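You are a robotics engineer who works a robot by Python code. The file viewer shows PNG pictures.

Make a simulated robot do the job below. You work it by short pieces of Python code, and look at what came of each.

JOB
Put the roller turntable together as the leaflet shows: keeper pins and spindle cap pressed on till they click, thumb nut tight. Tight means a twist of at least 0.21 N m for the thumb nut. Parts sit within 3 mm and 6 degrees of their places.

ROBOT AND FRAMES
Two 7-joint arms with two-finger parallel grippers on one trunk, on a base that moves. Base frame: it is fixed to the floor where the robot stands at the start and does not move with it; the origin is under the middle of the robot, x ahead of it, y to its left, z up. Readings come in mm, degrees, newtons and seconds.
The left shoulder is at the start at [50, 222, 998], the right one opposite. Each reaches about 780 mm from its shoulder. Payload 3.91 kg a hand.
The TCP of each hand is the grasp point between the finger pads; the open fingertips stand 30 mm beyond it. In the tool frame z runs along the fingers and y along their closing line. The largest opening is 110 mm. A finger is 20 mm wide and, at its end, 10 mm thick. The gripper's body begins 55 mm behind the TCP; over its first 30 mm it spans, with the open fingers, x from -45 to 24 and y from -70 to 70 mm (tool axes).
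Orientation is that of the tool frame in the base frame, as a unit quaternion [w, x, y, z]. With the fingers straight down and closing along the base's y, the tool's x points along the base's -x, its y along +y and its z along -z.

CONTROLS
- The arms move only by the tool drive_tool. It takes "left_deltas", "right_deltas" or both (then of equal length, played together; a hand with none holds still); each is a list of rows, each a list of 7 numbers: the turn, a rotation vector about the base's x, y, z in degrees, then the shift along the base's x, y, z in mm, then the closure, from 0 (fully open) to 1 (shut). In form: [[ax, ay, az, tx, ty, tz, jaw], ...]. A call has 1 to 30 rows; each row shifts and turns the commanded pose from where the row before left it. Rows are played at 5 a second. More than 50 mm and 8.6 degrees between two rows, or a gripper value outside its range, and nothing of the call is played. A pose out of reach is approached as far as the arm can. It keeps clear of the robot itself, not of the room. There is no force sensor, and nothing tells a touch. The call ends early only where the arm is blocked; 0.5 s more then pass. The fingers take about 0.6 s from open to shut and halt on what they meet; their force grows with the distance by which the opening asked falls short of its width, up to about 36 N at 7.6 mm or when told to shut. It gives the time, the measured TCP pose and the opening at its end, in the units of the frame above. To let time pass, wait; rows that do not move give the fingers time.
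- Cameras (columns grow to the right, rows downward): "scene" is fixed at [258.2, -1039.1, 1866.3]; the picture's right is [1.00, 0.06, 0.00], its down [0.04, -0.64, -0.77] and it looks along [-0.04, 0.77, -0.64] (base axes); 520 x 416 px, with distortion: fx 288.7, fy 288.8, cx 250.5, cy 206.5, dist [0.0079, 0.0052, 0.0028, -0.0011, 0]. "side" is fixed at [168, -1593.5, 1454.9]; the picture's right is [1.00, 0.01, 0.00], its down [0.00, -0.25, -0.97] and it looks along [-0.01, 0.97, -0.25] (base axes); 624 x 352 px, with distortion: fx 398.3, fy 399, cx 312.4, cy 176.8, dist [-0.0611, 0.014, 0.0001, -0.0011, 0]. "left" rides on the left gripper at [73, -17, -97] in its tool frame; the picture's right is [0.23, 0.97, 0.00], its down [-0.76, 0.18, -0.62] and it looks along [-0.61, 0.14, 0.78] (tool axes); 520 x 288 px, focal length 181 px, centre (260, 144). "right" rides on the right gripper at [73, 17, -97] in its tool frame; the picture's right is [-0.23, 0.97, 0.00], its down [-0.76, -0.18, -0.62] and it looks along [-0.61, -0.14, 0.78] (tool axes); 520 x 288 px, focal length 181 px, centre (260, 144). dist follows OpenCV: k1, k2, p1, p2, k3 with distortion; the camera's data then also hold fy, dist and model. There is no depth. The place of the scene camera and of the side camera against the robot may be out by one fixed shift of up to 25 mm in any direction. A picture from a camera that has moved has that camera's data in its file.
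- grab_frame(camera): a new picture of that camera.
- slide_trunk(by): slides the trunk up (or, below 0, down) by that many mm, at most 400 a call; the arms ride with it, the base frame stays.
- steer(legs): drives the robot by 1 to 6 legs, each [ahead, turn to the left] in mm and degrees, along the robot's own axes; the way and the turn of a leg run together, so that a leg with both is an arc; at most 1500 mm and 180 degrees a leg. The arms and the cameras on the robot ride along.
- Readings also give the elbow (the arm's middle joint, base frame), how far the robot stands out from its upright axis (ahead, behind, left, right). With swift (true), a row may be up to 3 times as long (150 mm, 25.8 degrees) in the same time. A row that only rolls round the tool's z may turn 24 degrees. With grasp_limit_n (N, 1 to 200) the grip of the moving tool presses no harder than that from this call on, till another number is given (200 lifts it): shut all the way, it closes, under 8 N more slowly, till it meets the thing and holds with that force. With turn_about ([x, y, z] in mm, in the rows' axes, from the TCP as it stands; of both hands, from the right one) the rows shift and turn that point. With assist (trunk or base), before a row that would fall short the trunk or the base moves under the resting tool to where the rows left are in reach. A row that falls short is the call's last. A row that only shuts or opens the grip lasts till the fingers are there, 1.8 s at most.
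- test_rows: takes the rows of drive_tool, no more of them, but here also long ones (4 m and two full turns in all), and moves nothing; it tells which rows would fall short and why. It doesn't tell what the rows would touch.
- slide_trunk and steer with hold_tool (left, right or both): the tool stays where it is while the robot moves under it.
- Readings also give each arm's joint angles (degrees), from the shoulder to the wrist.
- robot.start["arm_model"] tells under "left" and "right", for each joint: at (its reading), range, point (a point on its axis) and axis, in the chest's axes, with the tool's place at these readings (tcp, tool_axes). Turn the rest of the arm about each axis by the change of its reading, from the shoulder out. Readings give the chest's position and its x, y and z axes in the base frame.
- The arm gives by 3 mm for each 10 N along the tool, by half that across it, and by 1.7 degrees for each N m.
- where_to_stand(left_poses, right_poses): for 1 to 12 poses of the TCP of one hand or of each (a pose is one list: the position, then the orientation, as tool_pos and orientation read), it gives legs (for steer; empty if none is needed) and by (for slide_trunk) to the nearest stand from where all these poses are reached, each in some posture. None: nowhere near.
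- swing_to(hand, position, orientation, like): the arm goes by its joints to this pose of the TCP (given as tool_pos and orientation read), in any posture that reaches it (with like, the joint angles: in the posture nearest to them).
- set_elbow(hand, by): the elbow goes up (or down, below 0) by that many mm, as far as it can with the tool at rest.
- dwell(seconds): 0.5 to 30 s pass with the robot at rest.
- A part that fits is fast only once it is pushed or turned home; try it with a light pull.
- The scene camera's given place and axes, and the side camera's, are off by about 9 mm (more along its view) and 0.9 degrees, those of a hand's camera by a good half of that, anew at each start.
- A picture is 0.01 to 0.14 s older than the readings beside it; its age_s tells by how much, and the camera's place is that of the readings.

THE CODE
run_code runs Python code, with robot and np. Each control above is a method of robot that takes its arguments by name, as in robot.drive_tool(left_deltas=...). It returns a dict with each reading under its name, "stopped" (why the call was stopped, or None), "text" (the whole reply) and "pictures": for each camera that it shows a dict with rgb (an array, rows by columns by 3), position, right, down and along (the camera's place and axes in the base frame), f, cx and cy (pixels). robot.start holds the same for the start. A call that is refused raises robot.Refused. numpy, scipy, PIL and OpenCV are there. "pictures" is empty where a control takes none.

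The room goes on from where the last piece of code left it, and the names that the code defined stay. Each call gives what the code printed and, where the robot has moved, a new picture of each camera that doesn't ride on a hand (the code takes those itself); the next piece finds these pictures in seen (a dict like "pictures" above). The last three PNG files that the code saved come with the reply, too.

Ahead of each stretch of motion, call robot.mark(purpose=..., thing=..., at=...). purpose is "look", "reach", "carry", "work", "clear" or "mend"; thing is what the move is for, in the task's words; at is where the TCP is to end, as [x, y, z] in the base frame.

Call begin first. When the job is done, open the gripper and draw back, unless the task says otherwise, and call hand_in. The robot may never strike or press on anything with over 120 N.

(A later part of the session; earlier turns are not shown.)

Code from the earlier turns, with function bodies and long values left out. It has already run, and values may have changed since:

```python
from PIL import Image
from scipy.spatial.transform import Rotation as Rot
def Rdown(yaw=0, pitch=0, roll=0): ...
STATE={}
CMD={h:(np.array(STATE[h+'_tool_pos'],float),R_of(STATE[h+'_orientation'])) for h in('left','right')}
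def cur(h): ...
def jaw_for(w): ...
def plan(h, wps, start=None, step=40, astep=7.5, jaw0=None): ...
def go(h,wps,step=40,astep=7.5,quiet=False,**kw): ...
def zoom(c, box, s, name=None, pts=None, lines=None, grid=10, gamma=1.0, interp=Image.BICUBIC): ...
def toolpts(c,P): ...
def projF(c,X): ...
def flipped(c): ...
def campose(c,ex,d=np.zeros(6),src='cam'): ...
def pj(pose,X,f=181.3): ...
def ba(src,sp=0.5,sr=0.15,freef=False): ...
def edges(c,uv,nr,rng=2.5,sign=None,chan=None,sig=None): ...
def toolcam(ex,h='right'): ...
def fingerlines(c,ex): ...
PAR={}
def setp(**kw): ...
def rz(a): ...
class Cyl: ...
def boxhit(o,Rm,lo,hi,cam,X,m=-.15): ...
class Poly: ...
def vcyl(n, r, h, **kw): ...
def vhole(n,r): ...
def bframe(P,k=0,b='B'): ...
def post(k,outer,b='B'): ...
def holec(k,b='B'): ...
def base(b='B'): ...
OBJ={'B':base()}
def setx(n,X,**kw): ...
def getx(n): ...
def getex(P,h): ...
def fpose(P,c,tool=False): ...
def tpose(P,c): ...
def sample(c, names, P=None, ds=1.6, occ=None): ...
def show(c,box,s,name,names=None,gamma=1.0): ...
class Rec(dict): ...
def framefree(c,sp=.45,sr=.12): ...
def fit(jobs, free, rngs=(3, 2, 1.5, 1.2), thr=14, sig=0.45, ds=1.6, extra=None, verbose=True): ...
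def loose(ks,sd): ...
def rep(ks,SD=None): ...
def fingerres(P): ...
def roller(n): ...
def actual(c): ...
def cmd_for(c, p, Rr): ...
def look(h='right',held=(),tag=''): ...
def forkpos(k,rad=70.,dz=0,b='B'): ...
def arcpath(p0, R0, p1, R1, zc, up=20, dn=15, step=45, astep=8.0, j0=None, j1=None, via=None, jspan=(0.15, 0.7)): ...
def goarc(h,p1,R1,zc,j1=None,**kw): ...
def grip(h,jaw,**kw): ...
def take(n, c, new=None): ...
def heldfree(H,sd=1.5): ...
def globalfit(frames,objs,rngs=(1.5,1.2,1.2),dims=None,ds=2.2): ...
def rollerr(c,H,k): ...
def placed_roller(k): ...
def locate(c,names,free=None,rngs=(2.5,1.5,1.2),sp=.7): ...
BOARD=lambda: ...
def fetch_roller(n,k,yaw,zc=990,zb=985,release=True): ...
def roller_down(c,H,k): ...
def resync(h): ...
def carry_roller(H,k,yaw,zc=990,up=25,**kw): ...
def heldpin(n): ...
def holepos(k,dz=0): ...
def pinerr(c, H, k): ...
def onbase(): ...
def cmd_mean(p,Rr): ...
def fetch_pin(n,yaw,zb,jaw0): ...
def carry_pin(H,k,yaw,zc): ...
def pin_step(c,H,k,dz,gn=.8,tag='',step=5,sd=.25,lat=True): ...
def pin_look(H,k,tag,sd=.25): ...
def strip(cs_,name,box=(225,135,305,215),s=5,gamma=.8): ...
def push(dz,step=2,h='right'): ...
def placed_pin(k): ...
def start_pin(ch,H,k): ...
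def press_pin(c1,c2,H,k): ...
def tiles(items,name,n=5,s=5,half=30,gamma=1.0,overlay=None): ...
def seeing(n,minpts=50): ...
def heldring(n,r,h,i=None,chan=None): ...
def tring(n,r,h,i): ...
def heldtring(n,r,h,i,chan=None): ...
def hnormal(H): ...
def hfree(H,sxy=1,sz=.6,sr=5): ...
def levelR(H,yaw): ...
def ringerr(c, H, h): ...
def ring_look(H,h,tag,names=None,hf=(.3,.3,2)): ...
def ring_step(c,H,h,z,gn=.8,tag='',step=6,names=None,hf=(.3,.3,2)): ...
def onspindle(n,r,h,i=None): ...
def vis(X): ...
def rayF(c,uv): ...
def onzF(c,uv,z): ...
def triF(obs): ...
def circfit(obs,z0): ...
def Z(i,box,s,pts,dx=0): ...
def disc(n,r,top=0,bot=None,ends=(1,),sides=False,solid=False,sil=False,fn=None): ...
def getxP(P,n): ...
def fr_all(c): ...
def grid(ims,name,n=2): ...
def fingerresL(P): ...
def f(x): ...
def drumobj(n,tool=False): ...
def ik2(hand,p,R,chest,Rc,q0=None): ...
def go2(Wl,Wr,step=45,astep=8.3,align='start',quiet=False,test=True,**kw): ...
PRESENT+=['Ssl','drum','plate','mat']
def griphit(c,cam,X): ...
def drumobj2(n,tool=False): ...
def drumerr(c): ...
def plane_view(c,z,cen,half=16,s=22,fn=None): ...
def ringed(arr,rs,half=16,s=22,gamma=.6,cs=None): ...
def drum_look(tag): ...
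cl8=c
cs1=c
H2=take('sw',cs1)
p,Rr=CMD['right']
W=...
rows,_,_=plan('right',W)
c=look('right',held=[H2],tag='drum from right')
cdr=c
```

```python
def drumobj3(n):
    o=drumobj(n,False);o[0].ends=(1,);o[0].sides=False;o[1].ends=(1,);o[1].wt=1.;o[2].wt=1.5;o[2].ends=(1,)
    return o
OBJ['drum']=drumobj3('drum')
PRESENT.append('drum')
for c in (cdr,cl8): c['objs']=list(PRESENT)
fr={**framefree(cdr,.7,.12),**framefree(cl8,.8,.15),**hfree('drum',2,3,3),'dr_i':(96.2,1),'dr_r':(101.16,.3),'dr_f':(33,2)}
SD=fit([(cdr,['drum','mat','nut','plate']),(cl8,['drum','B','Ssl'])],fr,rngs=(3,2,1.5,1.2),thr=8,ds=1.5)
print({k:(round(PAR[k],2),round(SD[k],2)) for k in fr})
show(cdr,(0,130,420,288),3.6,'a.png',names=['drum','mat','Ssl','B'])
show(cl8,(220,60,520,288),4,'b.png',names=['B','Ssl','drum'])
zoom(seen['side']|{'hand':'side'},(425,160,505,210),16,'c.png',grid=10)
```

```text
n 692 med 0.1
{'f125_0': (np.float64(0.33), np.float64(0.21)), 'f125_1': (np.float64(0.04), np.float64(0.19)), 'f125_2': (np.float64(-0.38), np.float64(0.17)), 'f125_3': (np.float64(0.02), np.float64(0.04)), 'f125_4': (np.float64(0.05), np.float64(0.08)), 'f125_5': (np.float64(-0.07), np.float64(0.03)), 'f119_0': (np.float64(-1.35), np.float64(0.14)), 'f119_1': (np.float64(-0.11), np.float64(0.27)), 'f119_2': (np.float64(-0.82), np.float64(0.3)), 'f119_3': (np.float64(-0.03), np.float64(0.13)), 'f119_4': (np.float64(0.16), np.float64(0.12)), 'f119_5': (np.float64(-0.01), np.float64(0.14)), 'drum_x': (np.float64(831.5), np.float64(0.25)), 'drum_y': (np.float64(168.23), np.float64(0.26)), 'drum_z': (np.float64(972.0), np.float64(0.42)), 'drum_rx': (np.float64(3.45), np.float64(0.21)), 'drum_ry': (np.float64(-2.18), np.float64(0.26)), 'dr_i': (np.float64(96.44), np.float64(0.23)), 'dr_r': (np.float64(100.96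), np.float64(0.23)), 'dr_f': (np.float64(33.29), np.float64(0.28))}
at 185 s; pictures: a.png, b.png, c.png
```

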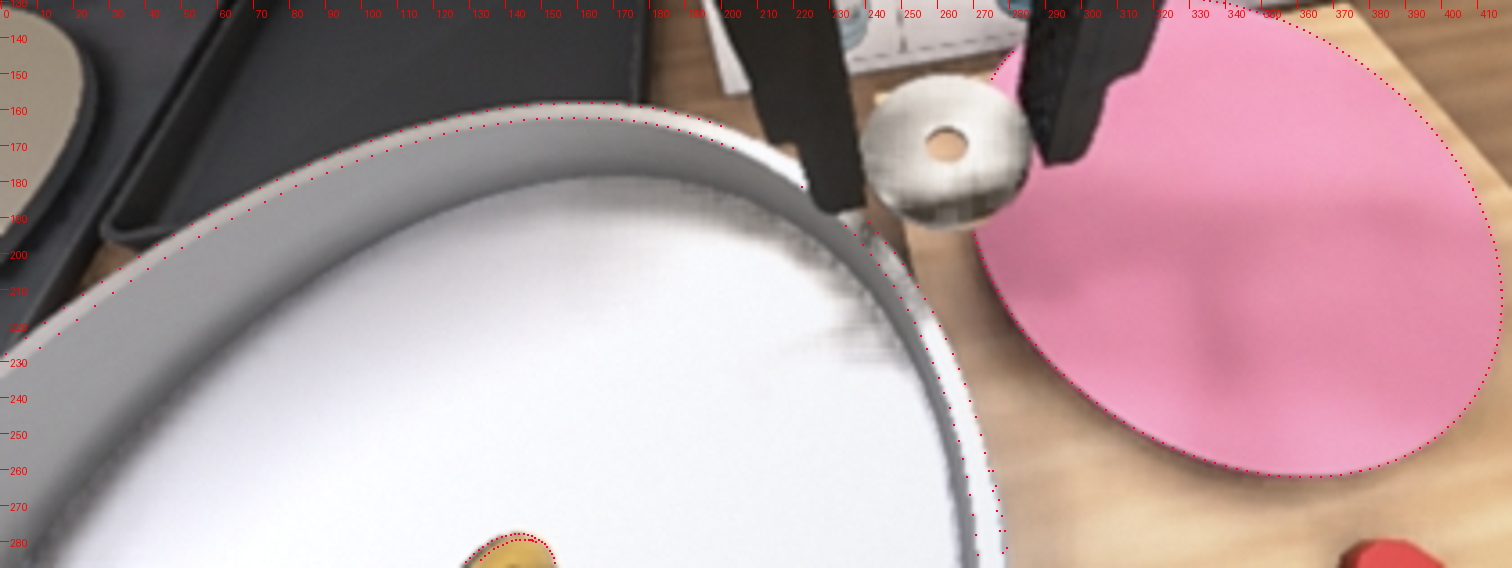

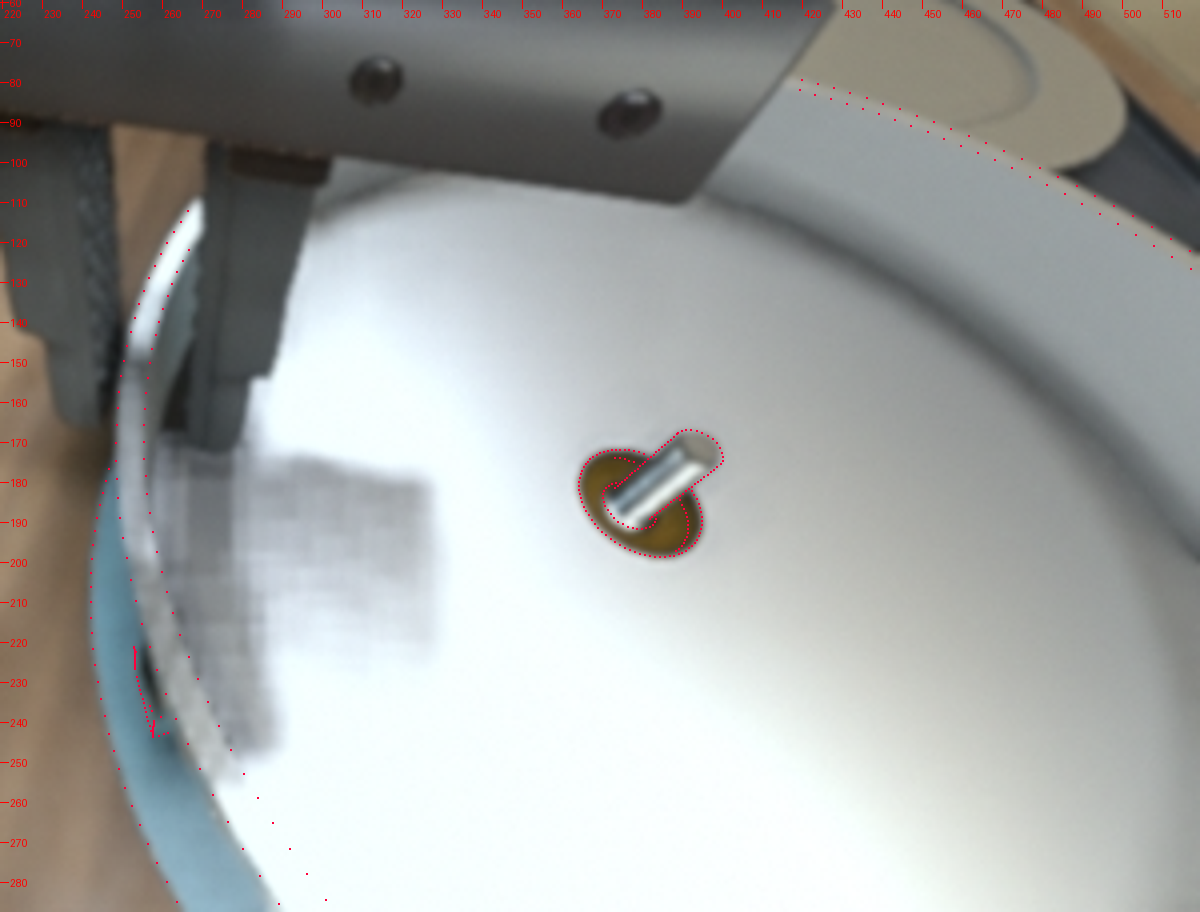

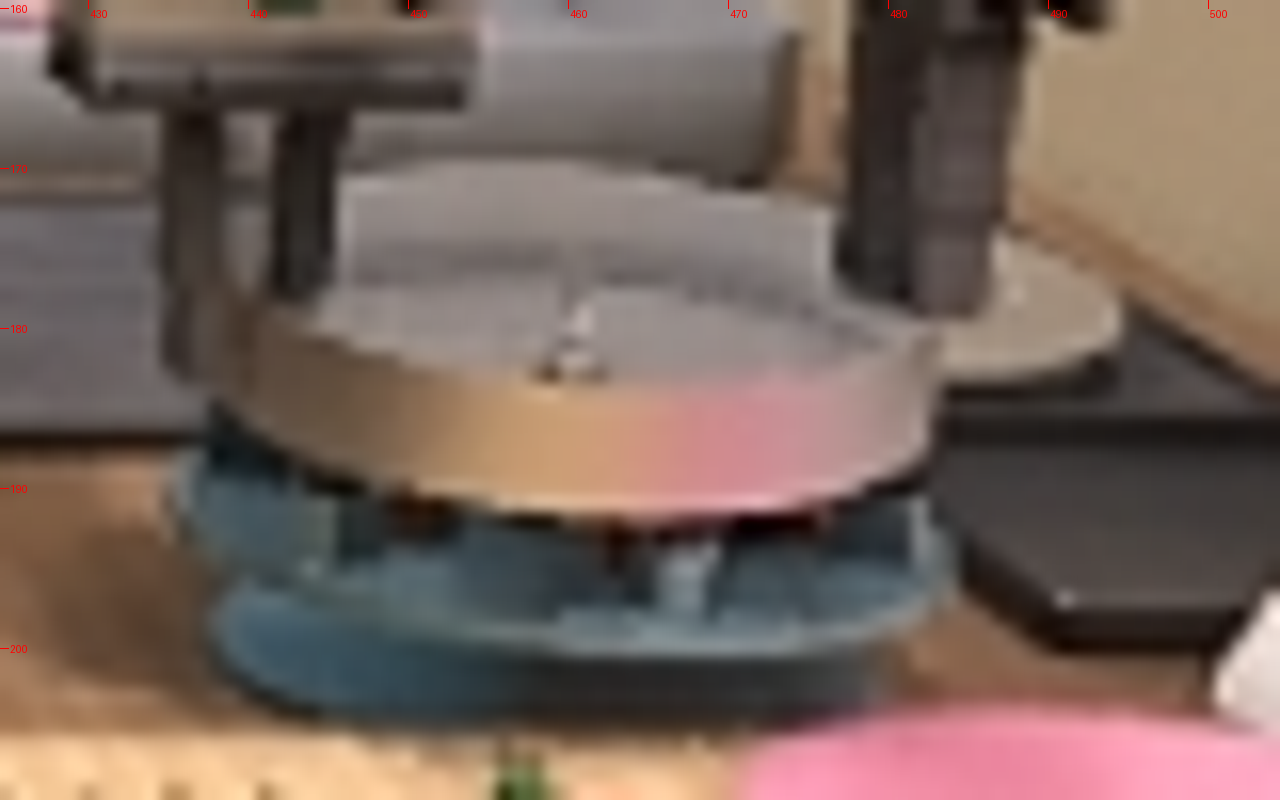

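```python
PAR['dr_h']=36.3
def drum_in_tool(c):
    pa,Ra=actual(c);Rd=Rot.from_rotvec(np.radians([PAR['drum_rx'],PAR['drum_ry'],0]))
    out={}
    a=np.radians(np.linspace(170,190,81))
    for nm,r,z in(('outer top',PAR['dr_r'],0),('inner top',PAR['dr_i'],0),('outer low',PAR['dr_r'],-27),('inner low',PAR['dr_i'],-27),('floor',PAR['dr_i']-8,-PAR['dr_f'])):
        X=getx('drum')+Rd.apply(np.c_[r*np.cos(a),r*np.sin(a),np.full_like(a,z)]);T=Ra.inv().apply(X-pa);m=np.abs(T[:,0])<10
        print(nm,'tool y',T[m,1].min().round(2),T[m,1].max().round(2),'z',T[m,2].min().round(1),T[m,2].max().round(1))
drum_in_tool(cl8);print(actual(cl8)[0],STATE['left_grip_width'],cur('left')[0])
```

```text
outer top tool y 3.23 3.86 z 1.2 2.4
inner top tool y -1.31 -0.66 z 1.1 2.3
outer low tool y 2.59 3.12 z 28.3 29.5
inner low tool y -1.95 -1.4 z 28.2 29.3
floor tool y -10.2 -9.57 z 34.2 35.4
[734.5 169.9 970.1] 16.3 [735.3 169.  971.3]
at 185 s; pictures: none, as the robot has not moved
```

```python
p,Rr=CMD['left']
robot.mark(purpose='mend',thing='drum',at=(p+[1.9,1,0]).round(1).tolist())
go('left',[(p,Rr,jaw_for(8.7)),(p+[1.9,1.0,0],Rr,None,.7),(None,None,None)])
def drum_now(tag):
    cl=look('left',tag=tag);cr_=look('right',held=[H2],tag=tag)
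    for k in range(6): PAR['f%d_%d'%(cr_['id'],k)]=PAR['f%d_%d'%(cdr['id'],k)]
    best=None
    x0={k:PAR[k] for k in hfree('drum')}
    for init in (x0,{'drum_x':832.7,'drum_y':170.2,'drum_z':966.8,'drum_rx':0.,'drum_ry':0.}):
        PAR.update(init)
        fit([(cr_,['drum'])],hfree('drum',1,2,2),rngs=(3,2,1.5,1.2),thr=8,ds=1.5,verbose=False)
        S=sample(cr_,['drum']);o=np.concatenate([np.where(st>10,np.abs(of),9) for e in S for of,st in [edges(cr_,e['uv'],e['nr'],1.5)]]);q=np.mean(o<.5)
        print(round(q,2),{k:round(PAR[k],2) for k in x0})
        if best is None or q>best[0]: best=(q,{k:PAR[k] for k in x0})
    PAR.update(best[1]);return cl,cr_
cl9,cr9=drum_now('after nudge')
show(cr9,(0,130,420,288),3.6,'a.png',names=['drum','mat'])
zoom(cl9,(220,60,520,288),4,'b.png')
```

```text
t=187.4 left pos [735.8 170.9 968.9] err [-0.   0.  -0.7] rot err [-0.04, 0.05, 0.13] w=8.7 q=[ 104.9   17.8 -112.2  115.8  -84.9   68.3   -3.9]
0.97 {'drum_x': np.float64(831.65), 'drum_y': np.float64(168.4), 'drum_z': np.float64(971.91), 'drum_rx': np.float64(3.56), 'drum_ry': np.float64(-2.19)}
0.45 {'drum_x': np.float64(833.43), 'drum_y': np.float64(168.54), 'drum_z': np.float64(971.01), 'drum_rx': np.float64(3.3), 'drum_ry': np.float64(1.2)}
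at 187 s; pictures: scene, side, a.png, b.png
```

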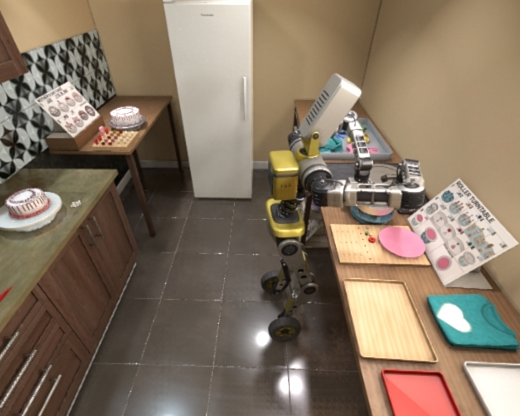

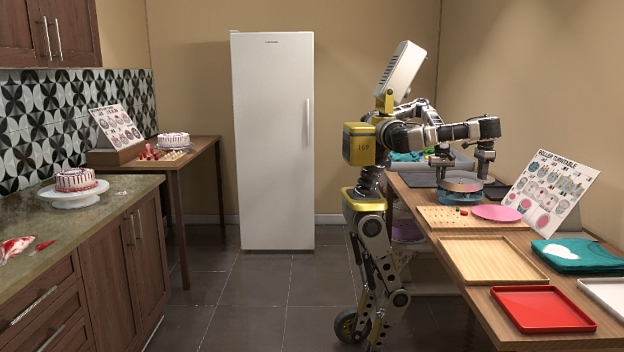

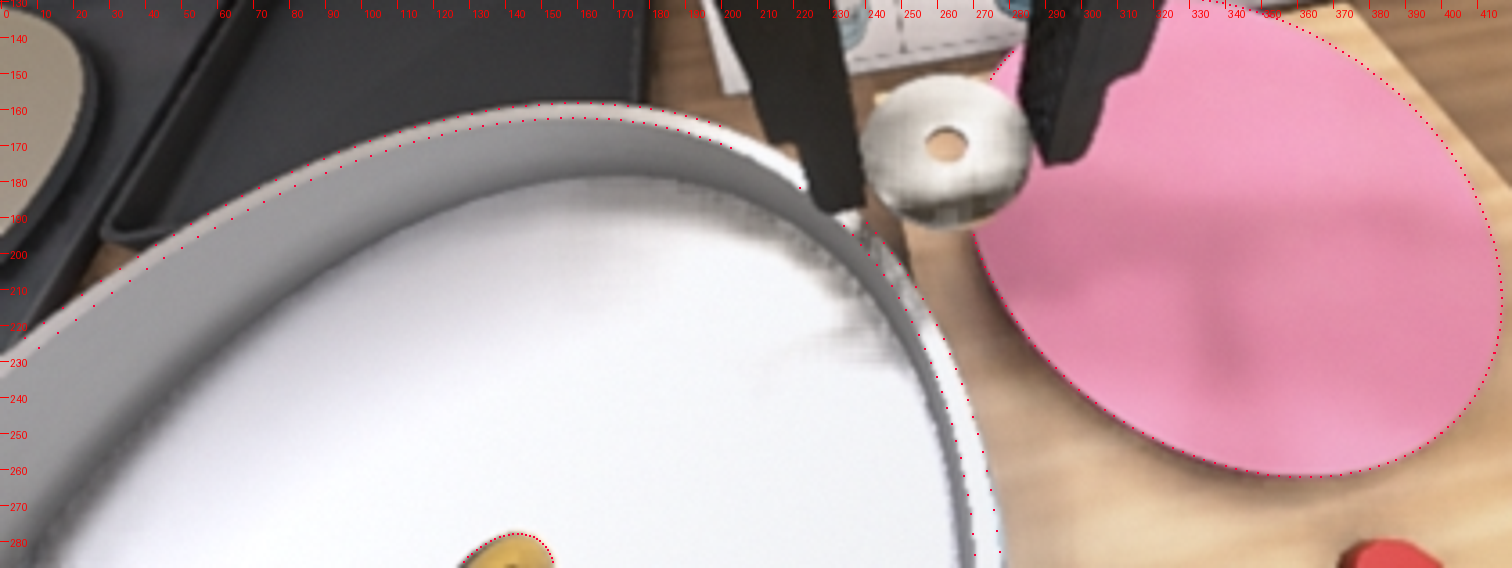

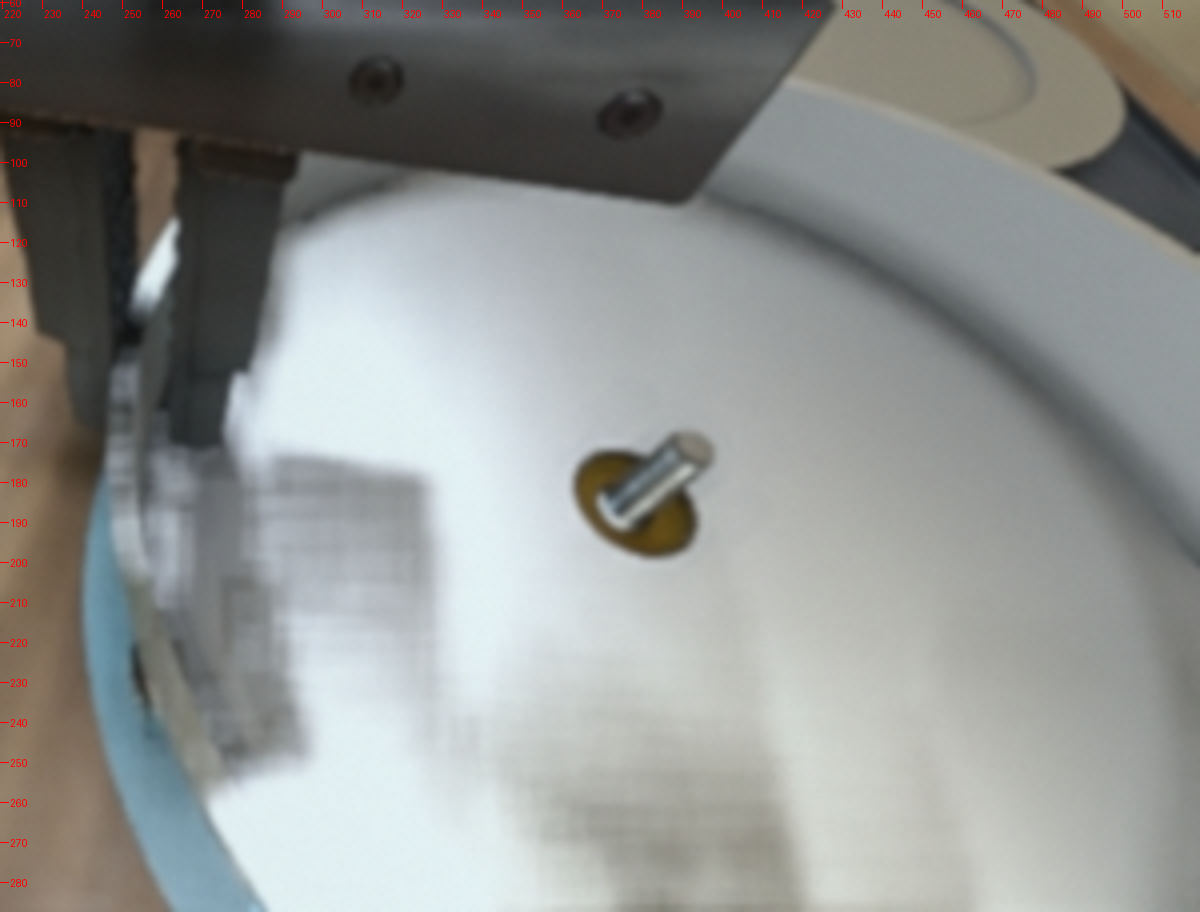

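```python
for k in range(6): PAR['f%d_%d'%(cl9['id'],k)]=0.
fit([(cl9,['drum','B','Ssl'])],framefree(cl9,1.5,.15),rngs=(3,2,1.5,1.2),thr=8,ds=1.5)
print(actual(cl9)[0],actual(cl8)[0]);drum_in_tool(cl9)
def dimg(c1,c2,box,s,name,k=4):
    a=flipped(c1).astype(float);b=flipped(c2).astype(float);d=np.clip(128+k*(b-a*b.mean()/a.mean()),0,255).astype(np.uint8)
    im=Image.fromarray(d).crop(box);im.resize((int(im.width*s),int(im.height*s)),Image.BICUBIC).save(name)
dimg(cdr,cr9,(0,130,420,288),3.6,'a.png')
zoom(cl9,(220,100,300,200),10,'b.png',gamma=.7)
```

```text
n 216 med 0.2
[735.9 170.8 969.6] [734.5 169.9 970.1]
outer top tool y 4.51 5.19 z 0.7 1.9
inner top tool y -0.08 0.66 z 0.6 1.8
outer low tool y 3.9 4.43 z 27.8 29.0
inner low tool y -0.64 -0.09 z 27.6 28.9
floor tool y -8.81 -8.27 z 33.7 34.9
at 187 s; pictures: a.png, b.png
```

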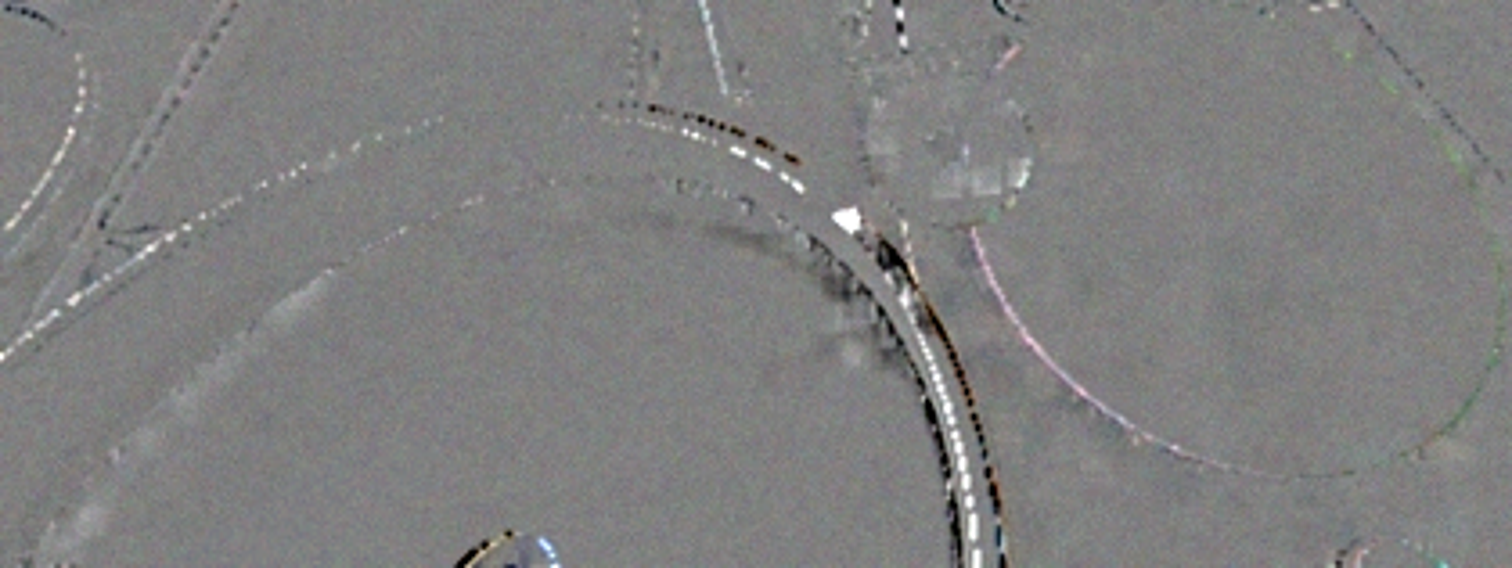

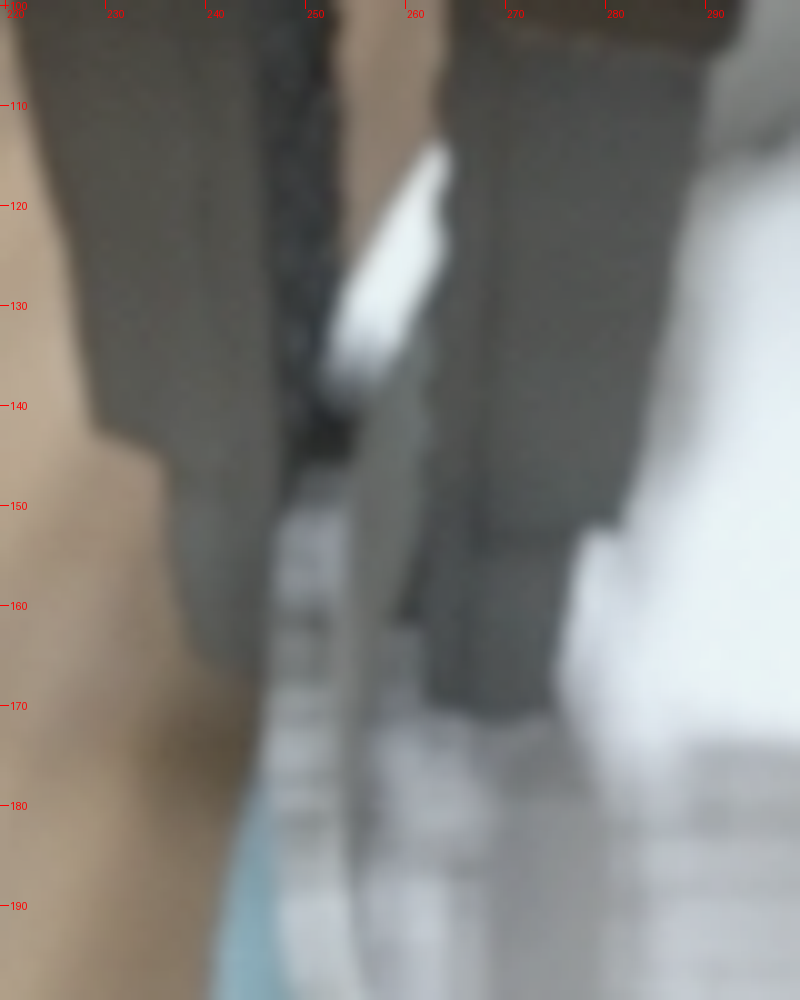

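```python
p,Rr=CMD['left']
go('left',[(p+[1.0,2.0,0],Rr,None,.8),(None,None,None)])
cl10,cr10=drum_now('after nudge 2')
show(cr10,(0,130,420,288),3.6,'a.png',names=['drum','mat'])
zoom(cl10,(220,60,520,288),4,'b.png')
dimg(cr9,cr10,(0,130,420,288),3.6,'c.png')
```

```text
t=188.3 left pos [737.1 171.3 970.7] err [ 0.3 -1.6  1.1] rot err [-0.12, -0.03, 0.13] w=8.6 q=[ 104.9   18.1 -112.3  115.8  -85.    68.3   -4.2]
0.35 {'drum_x': np.float64(831.86), 'drum_y': np.float64(169.15), 'drum_z': np.float64(967.52), 'drum_rx': np.float64(4.88), 'drum_ry': np.float64(-3.22)}
0.88 {'drum_x': np.float64(833.52), 'drum_y': np.float64(170.93), 'drum_z': np.float64(967.18), 'drum_rx': np.float64(0.17), 'drum_ry': np.float64(-0.08)}
at 188 s; pictures: scene, side, a.png, b.png, c.png
```

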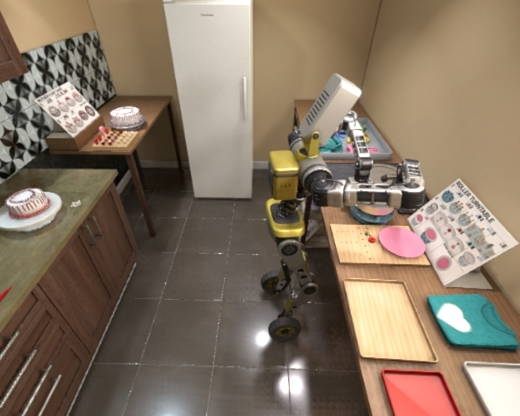

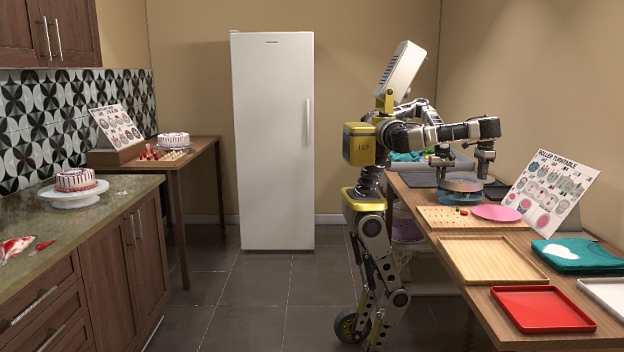

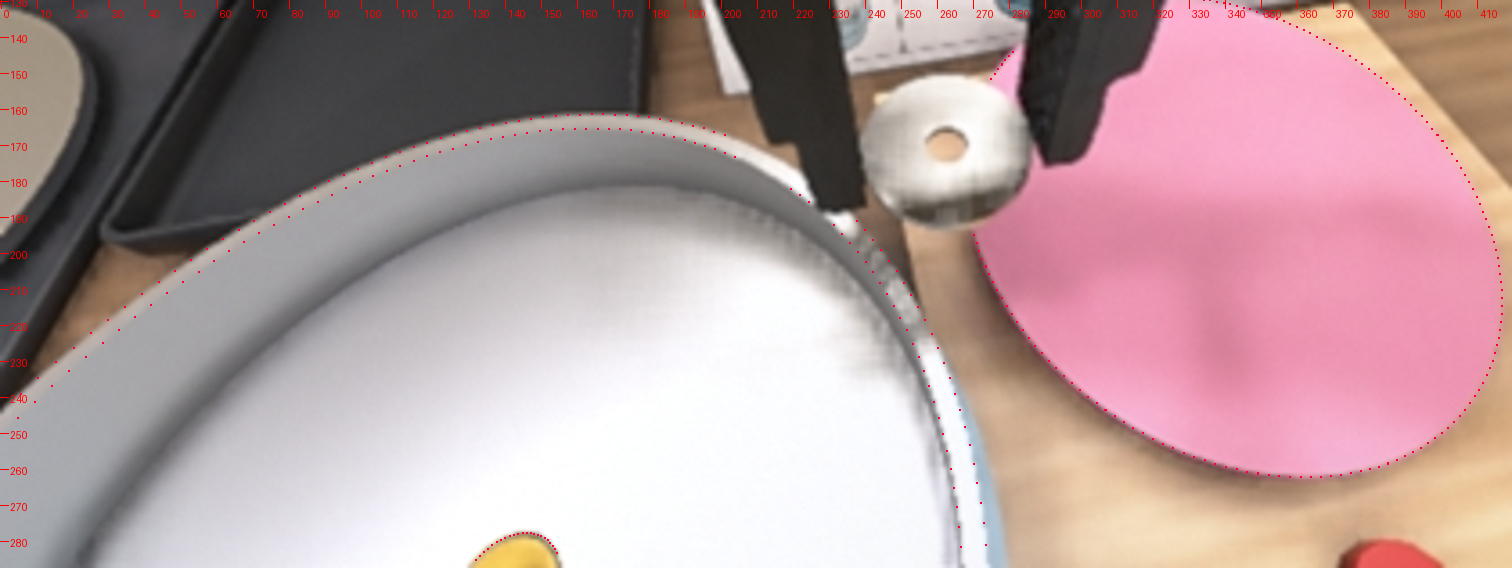

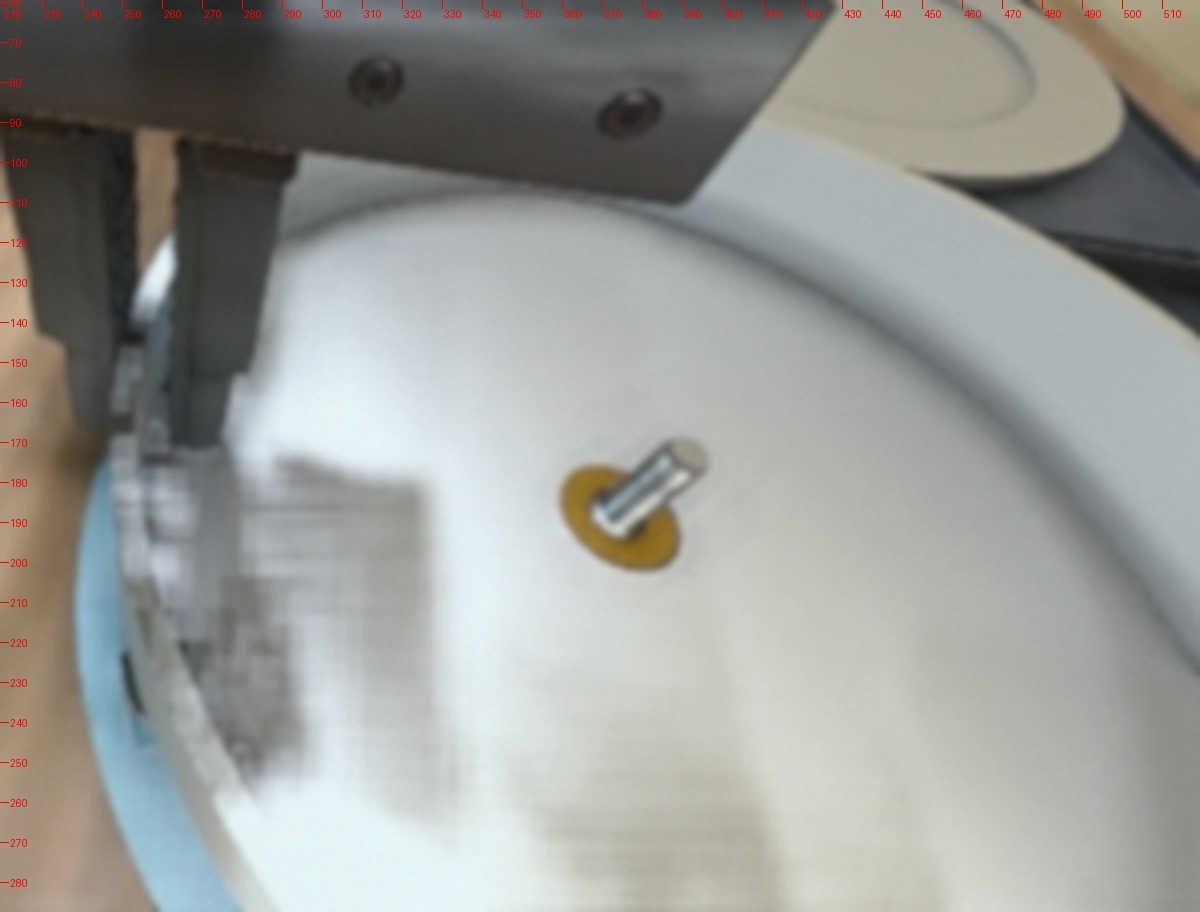

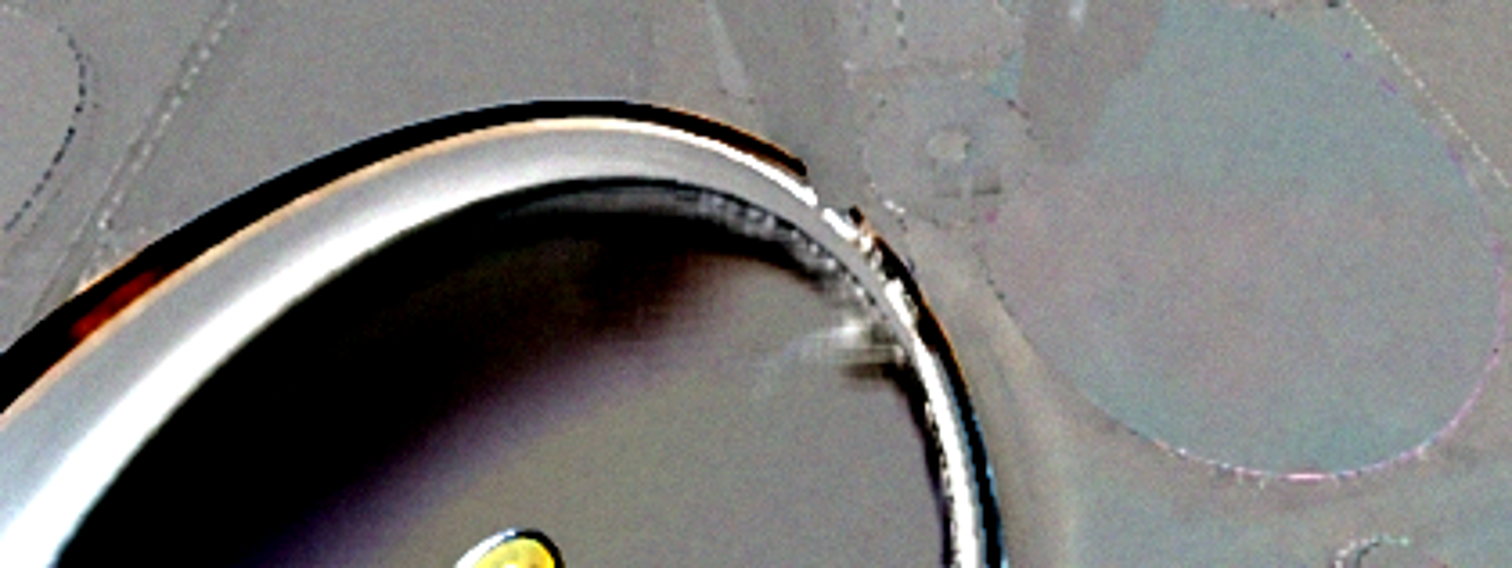

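```python
pl_,Rl=CMD['left'];pr_,Rr=CMD['right']
Lpark=np.array([880,470,1030.])
robot.mark(purpose='clear',thing='drum',at=Lpark.tolist())
go('left',[(pl_+[-1.8,0,2],Rl,jaw_for(20)),(pl_+[-1.8,0,42],Rl,None,42)],quiet=True)
robot.mark(purpose='carry',thing='steel washer',at=[832.3,170.5,967])
Wl=[(np.array([742,205,1035.]),Rl,jaw_for(26),49),(np.array([770,290,1040.]),Rl,jaw_for(36),49),(Lpark,Rl,jaw_for(60),49)]
hov=np.array([832.3-.3,170.45+.3,959.1+32+30.7])
p,R_=cmd_mean(hov,Rdown(0))
Wr=[(pr_,Rr),(pr_,Rr),(pr_+[-3,10,2],Rr),(p+[12,-28,3],R_,None,35),(p,R_,None,18)]
go2(Wl,Wr)
c=look('right',held=[H2],tag='sw hover');ch=c
SD=fit([(c,['B','Ssl','drum',H2])],{**framefree(c,.8,.15),**hfree('drum',.7,.7,.3),**hfree(H2,.4,.3,2)},rngs=(2.5,2,1.5,1.2),thr=8,ds=1.0)
print(ringerr(c,H2,'sw_h'),getx('drum'),PAR['drum_rx'],PAR['drum_ry'],getx(H2),actual(c)[0]-c['cmd'][0])
show(c,(0,60,520,288),2.8,'a.png',names=['B','Ssl','drum',H2])
show(c,(220,140,310,250),9,'b.png',names=['B','Ssl','drum',H2])
```

```text
t=191.2 left pos [ 882.7  469.6 1031.4] err [ 2.7 -0.4  1.4] rot [-0.2, 0.22, 0.05] w=59.7 q=[ 106.3   46.7 -111.5   78.9  -77.4   82.6  -69.1]
t=191.2 right pos [ 832.5  170.  1020.4] err [ 0.2 -0.2 -0.8] rot [0.07, -0.02, 0.11] w=35.1 q=[ 100.7   11.  -100.6   89.   -79.3   81.8  -95.4]
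n 377 med 0.2
(array([ -0.9,  -0.3, 990. ]), array([-0.7, -0.8])) [833.4 169.8 967.4] 0.09208945081615978 -0.03586830118322829 [ 0.6 -0.3 28.8] [-0.3  0.3 -0.4]
at 191 s; pictures: scene, side, a.png, b.png
```

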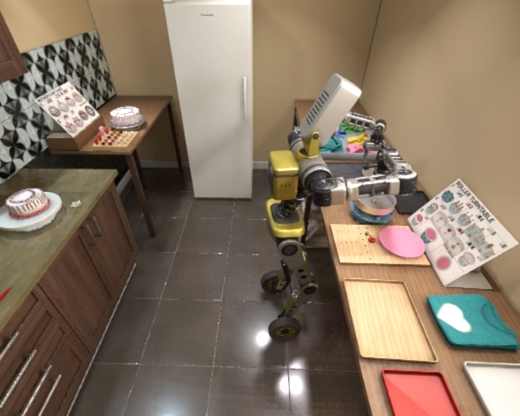

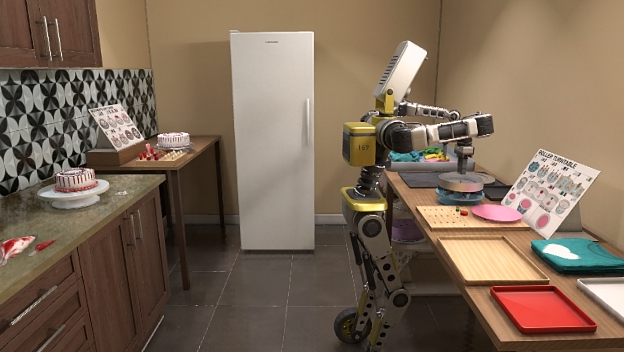

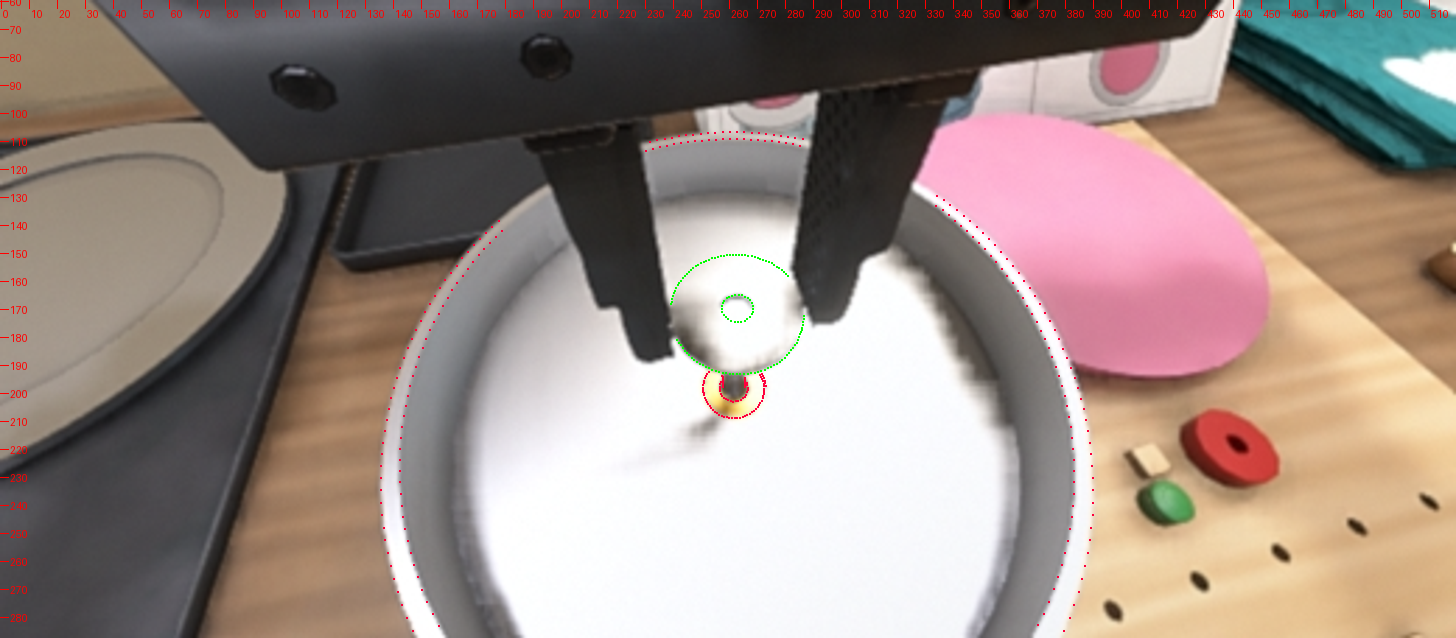

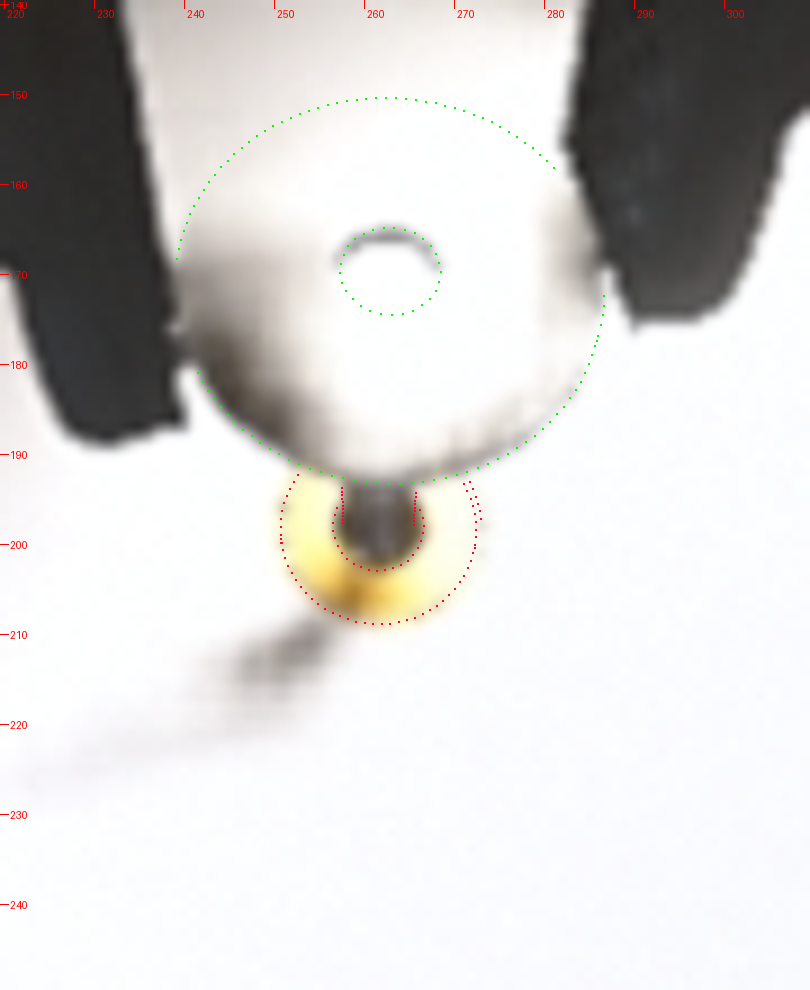

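```python
fit([(cdr,[H2]),(cr10,[H2])],hfree(H2,.6,.4,2),rngs=(1.5,1.2,1.0),thr=12,ds=.8);print(getx(H2).round(2).tolist(),PAR['Hsw_rx'],PAR['Hsw_ry'])
B0=getx('B').copy()
for cc in (cr10,ch): cc['objs']=list(PRESENT)
fr={**framefree(ch,.8,.15),**framefree(cr10,.8,.15),**hfree('drum',1,.7,.3),'B_x':(B0[0],.6),'B_y':(B0[1],.6),'dr_i':(96.4,.3),'dr_r':(101,.3)}
SD=fit([(ch,['B','Ssl','drum','mat','nut','cap']),(cr10,['B','Ssl','drum','mat','nut'])],fr,rngs=(2,1.5,1.2),thr=10,ds=1.0)
print({k:(round(float(PAR[k]),2),round(float(SD[k]),2)) for k in fr})
print(ringerr(ch,H2,'sw_h'),B0)
show(ch,(240,180,285,220),18,'a.png',names=['B','Ssl','drum',H2],gamma=2)
show(cdr,(225,140,300,200),14,'b.png',names=[H2])
show(ch,(330,90,470,260),6,'c.png',names=['drum','mat','nut','cap'])
```

```text
n 284 med 0.21
[0.14, -0.27, 28.84] -0.7533208367591979 0.5169686866129235
n 1180 med 0.1
{'f130_0': (0.46, 0.34), 'f130_1': (0.87, 0.26), 'f130_2': (0.11, 0.33), 'f130_3': (-0.09, 0.06), 'f130_4': (-0.03, 0.1), 'f130_5': (-0.02, 0.06), 'f129_0': (-0.11, 0.28), 'f129_1': (-0.42, 0.24), 'f129_2': (-0.29, 0.26), 'f129_3': (0.1, 0.07), 'f129_4': (-0.04, 0.1), 'f129_5': (0.0, 0.06), 'drum_x': (832.89, 0.28), 'drum_y': (170.2, 0.22), 'drum_z': (968.14, 0.33), 'drum_rx': (0.03, 0.14), 'drum_ry': (-0.1, 0.18), 'B_x': (832.41, 0.25), 'B_y': (170.69, 0.22), 'dr_i': (96.17, 0.16), 'dr_r': (100.6, 0.16)}
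(array([ -0.8,  -0.1, 990.3]), array([ 0.5, -0.7])) [832.3 170.4 918.9]
at 191 s; pictures: a.png, b.png, c.png
```

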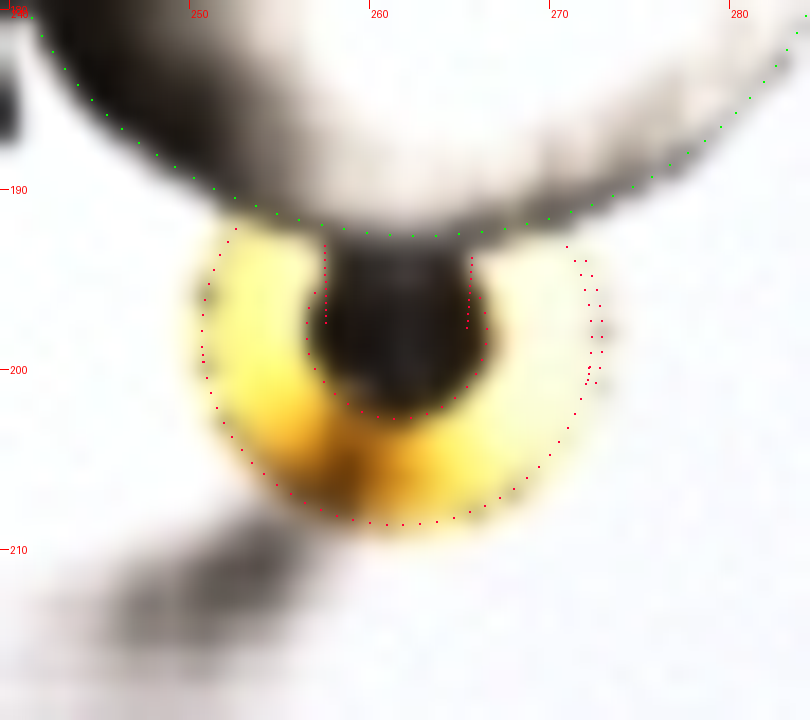

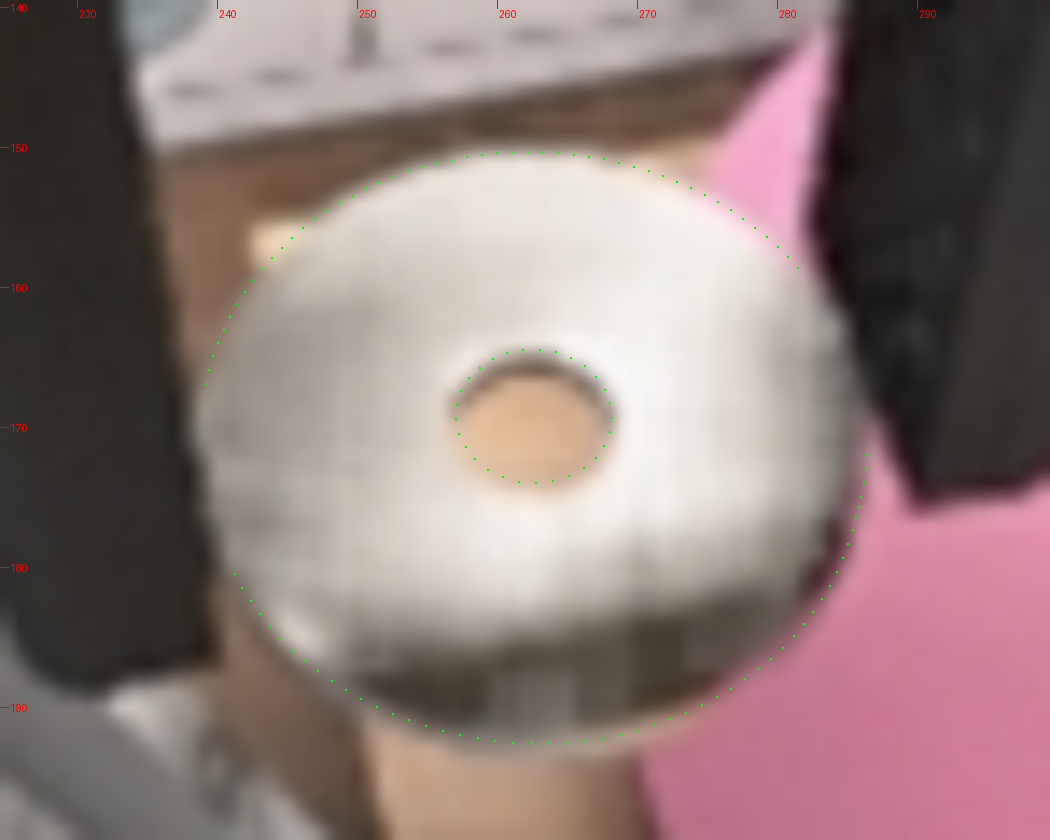

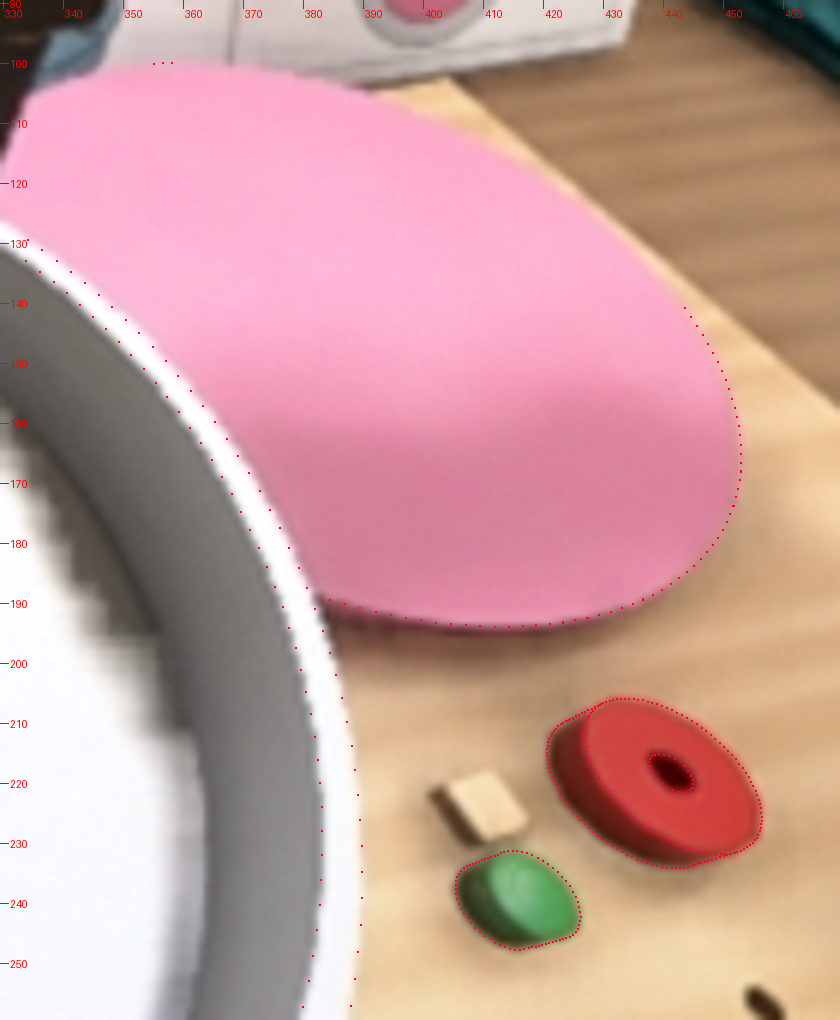

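```python
PAR['B_x']=832.37;PAR['B_y']=170.6
REF=['B','Ssl','drum','mat','nut','cap']
def rlook(H,h,tag,ref=None,hf=None):
    c=look(held=[H],tag=tag);locate(c,(ref or REF)+([H] if hf else []),hfree(H,*hf) if hf else None);d,t=ringerr(c,H,h)
    print('  ',tag,'held',np.round(getx(H),2).tolist(),'err',np.round(d,2).tolist(),'tilt',t,'w',c['w']);return c
def rstep(c,H,h,z,gn=.8,tag='',step=6,ref=None,hf=None):
    d,_=ringerr(c,H,h);pc,Rc=c['cmd'];dp=np.r_[-d[:2]*gn,z-d[2]]
    W=[(pc+[dp[0],dp[1],-.7],Rc)] if np.hypot(*dp[:2])>.15 and abs(dp[2])<12 else []
    go('right',W+[(pc+dp,Rc,None,step)],quiet=True)
    return rlook(H,h,tag,ref,hf)
c=rstep(ch,H2,'sw_h',961.3,gn=.85,tag='sw low',step=12);cw=c
show(c,(225,140,300,205),14,'a.png',names=['B','Ssl',H2],gamma=1.6)
zoom(c,(250,158,276,184),36,'b.png',gamma=1.3)
```

```text
frame 131 sw low n 445 good 0.95 d [0.06, 0.19, 0.46, -0.12, 0.08, -0.06] act-cmd [0.81, 1.05, -0.28]
   sw low held [0.14, -0.27, 28.84] err [1.14, 0.32, 961.07] tilt [ 0.6 -0.7] w 35.1
at 192 s; pictures: scene, side, a.png, b.png
```

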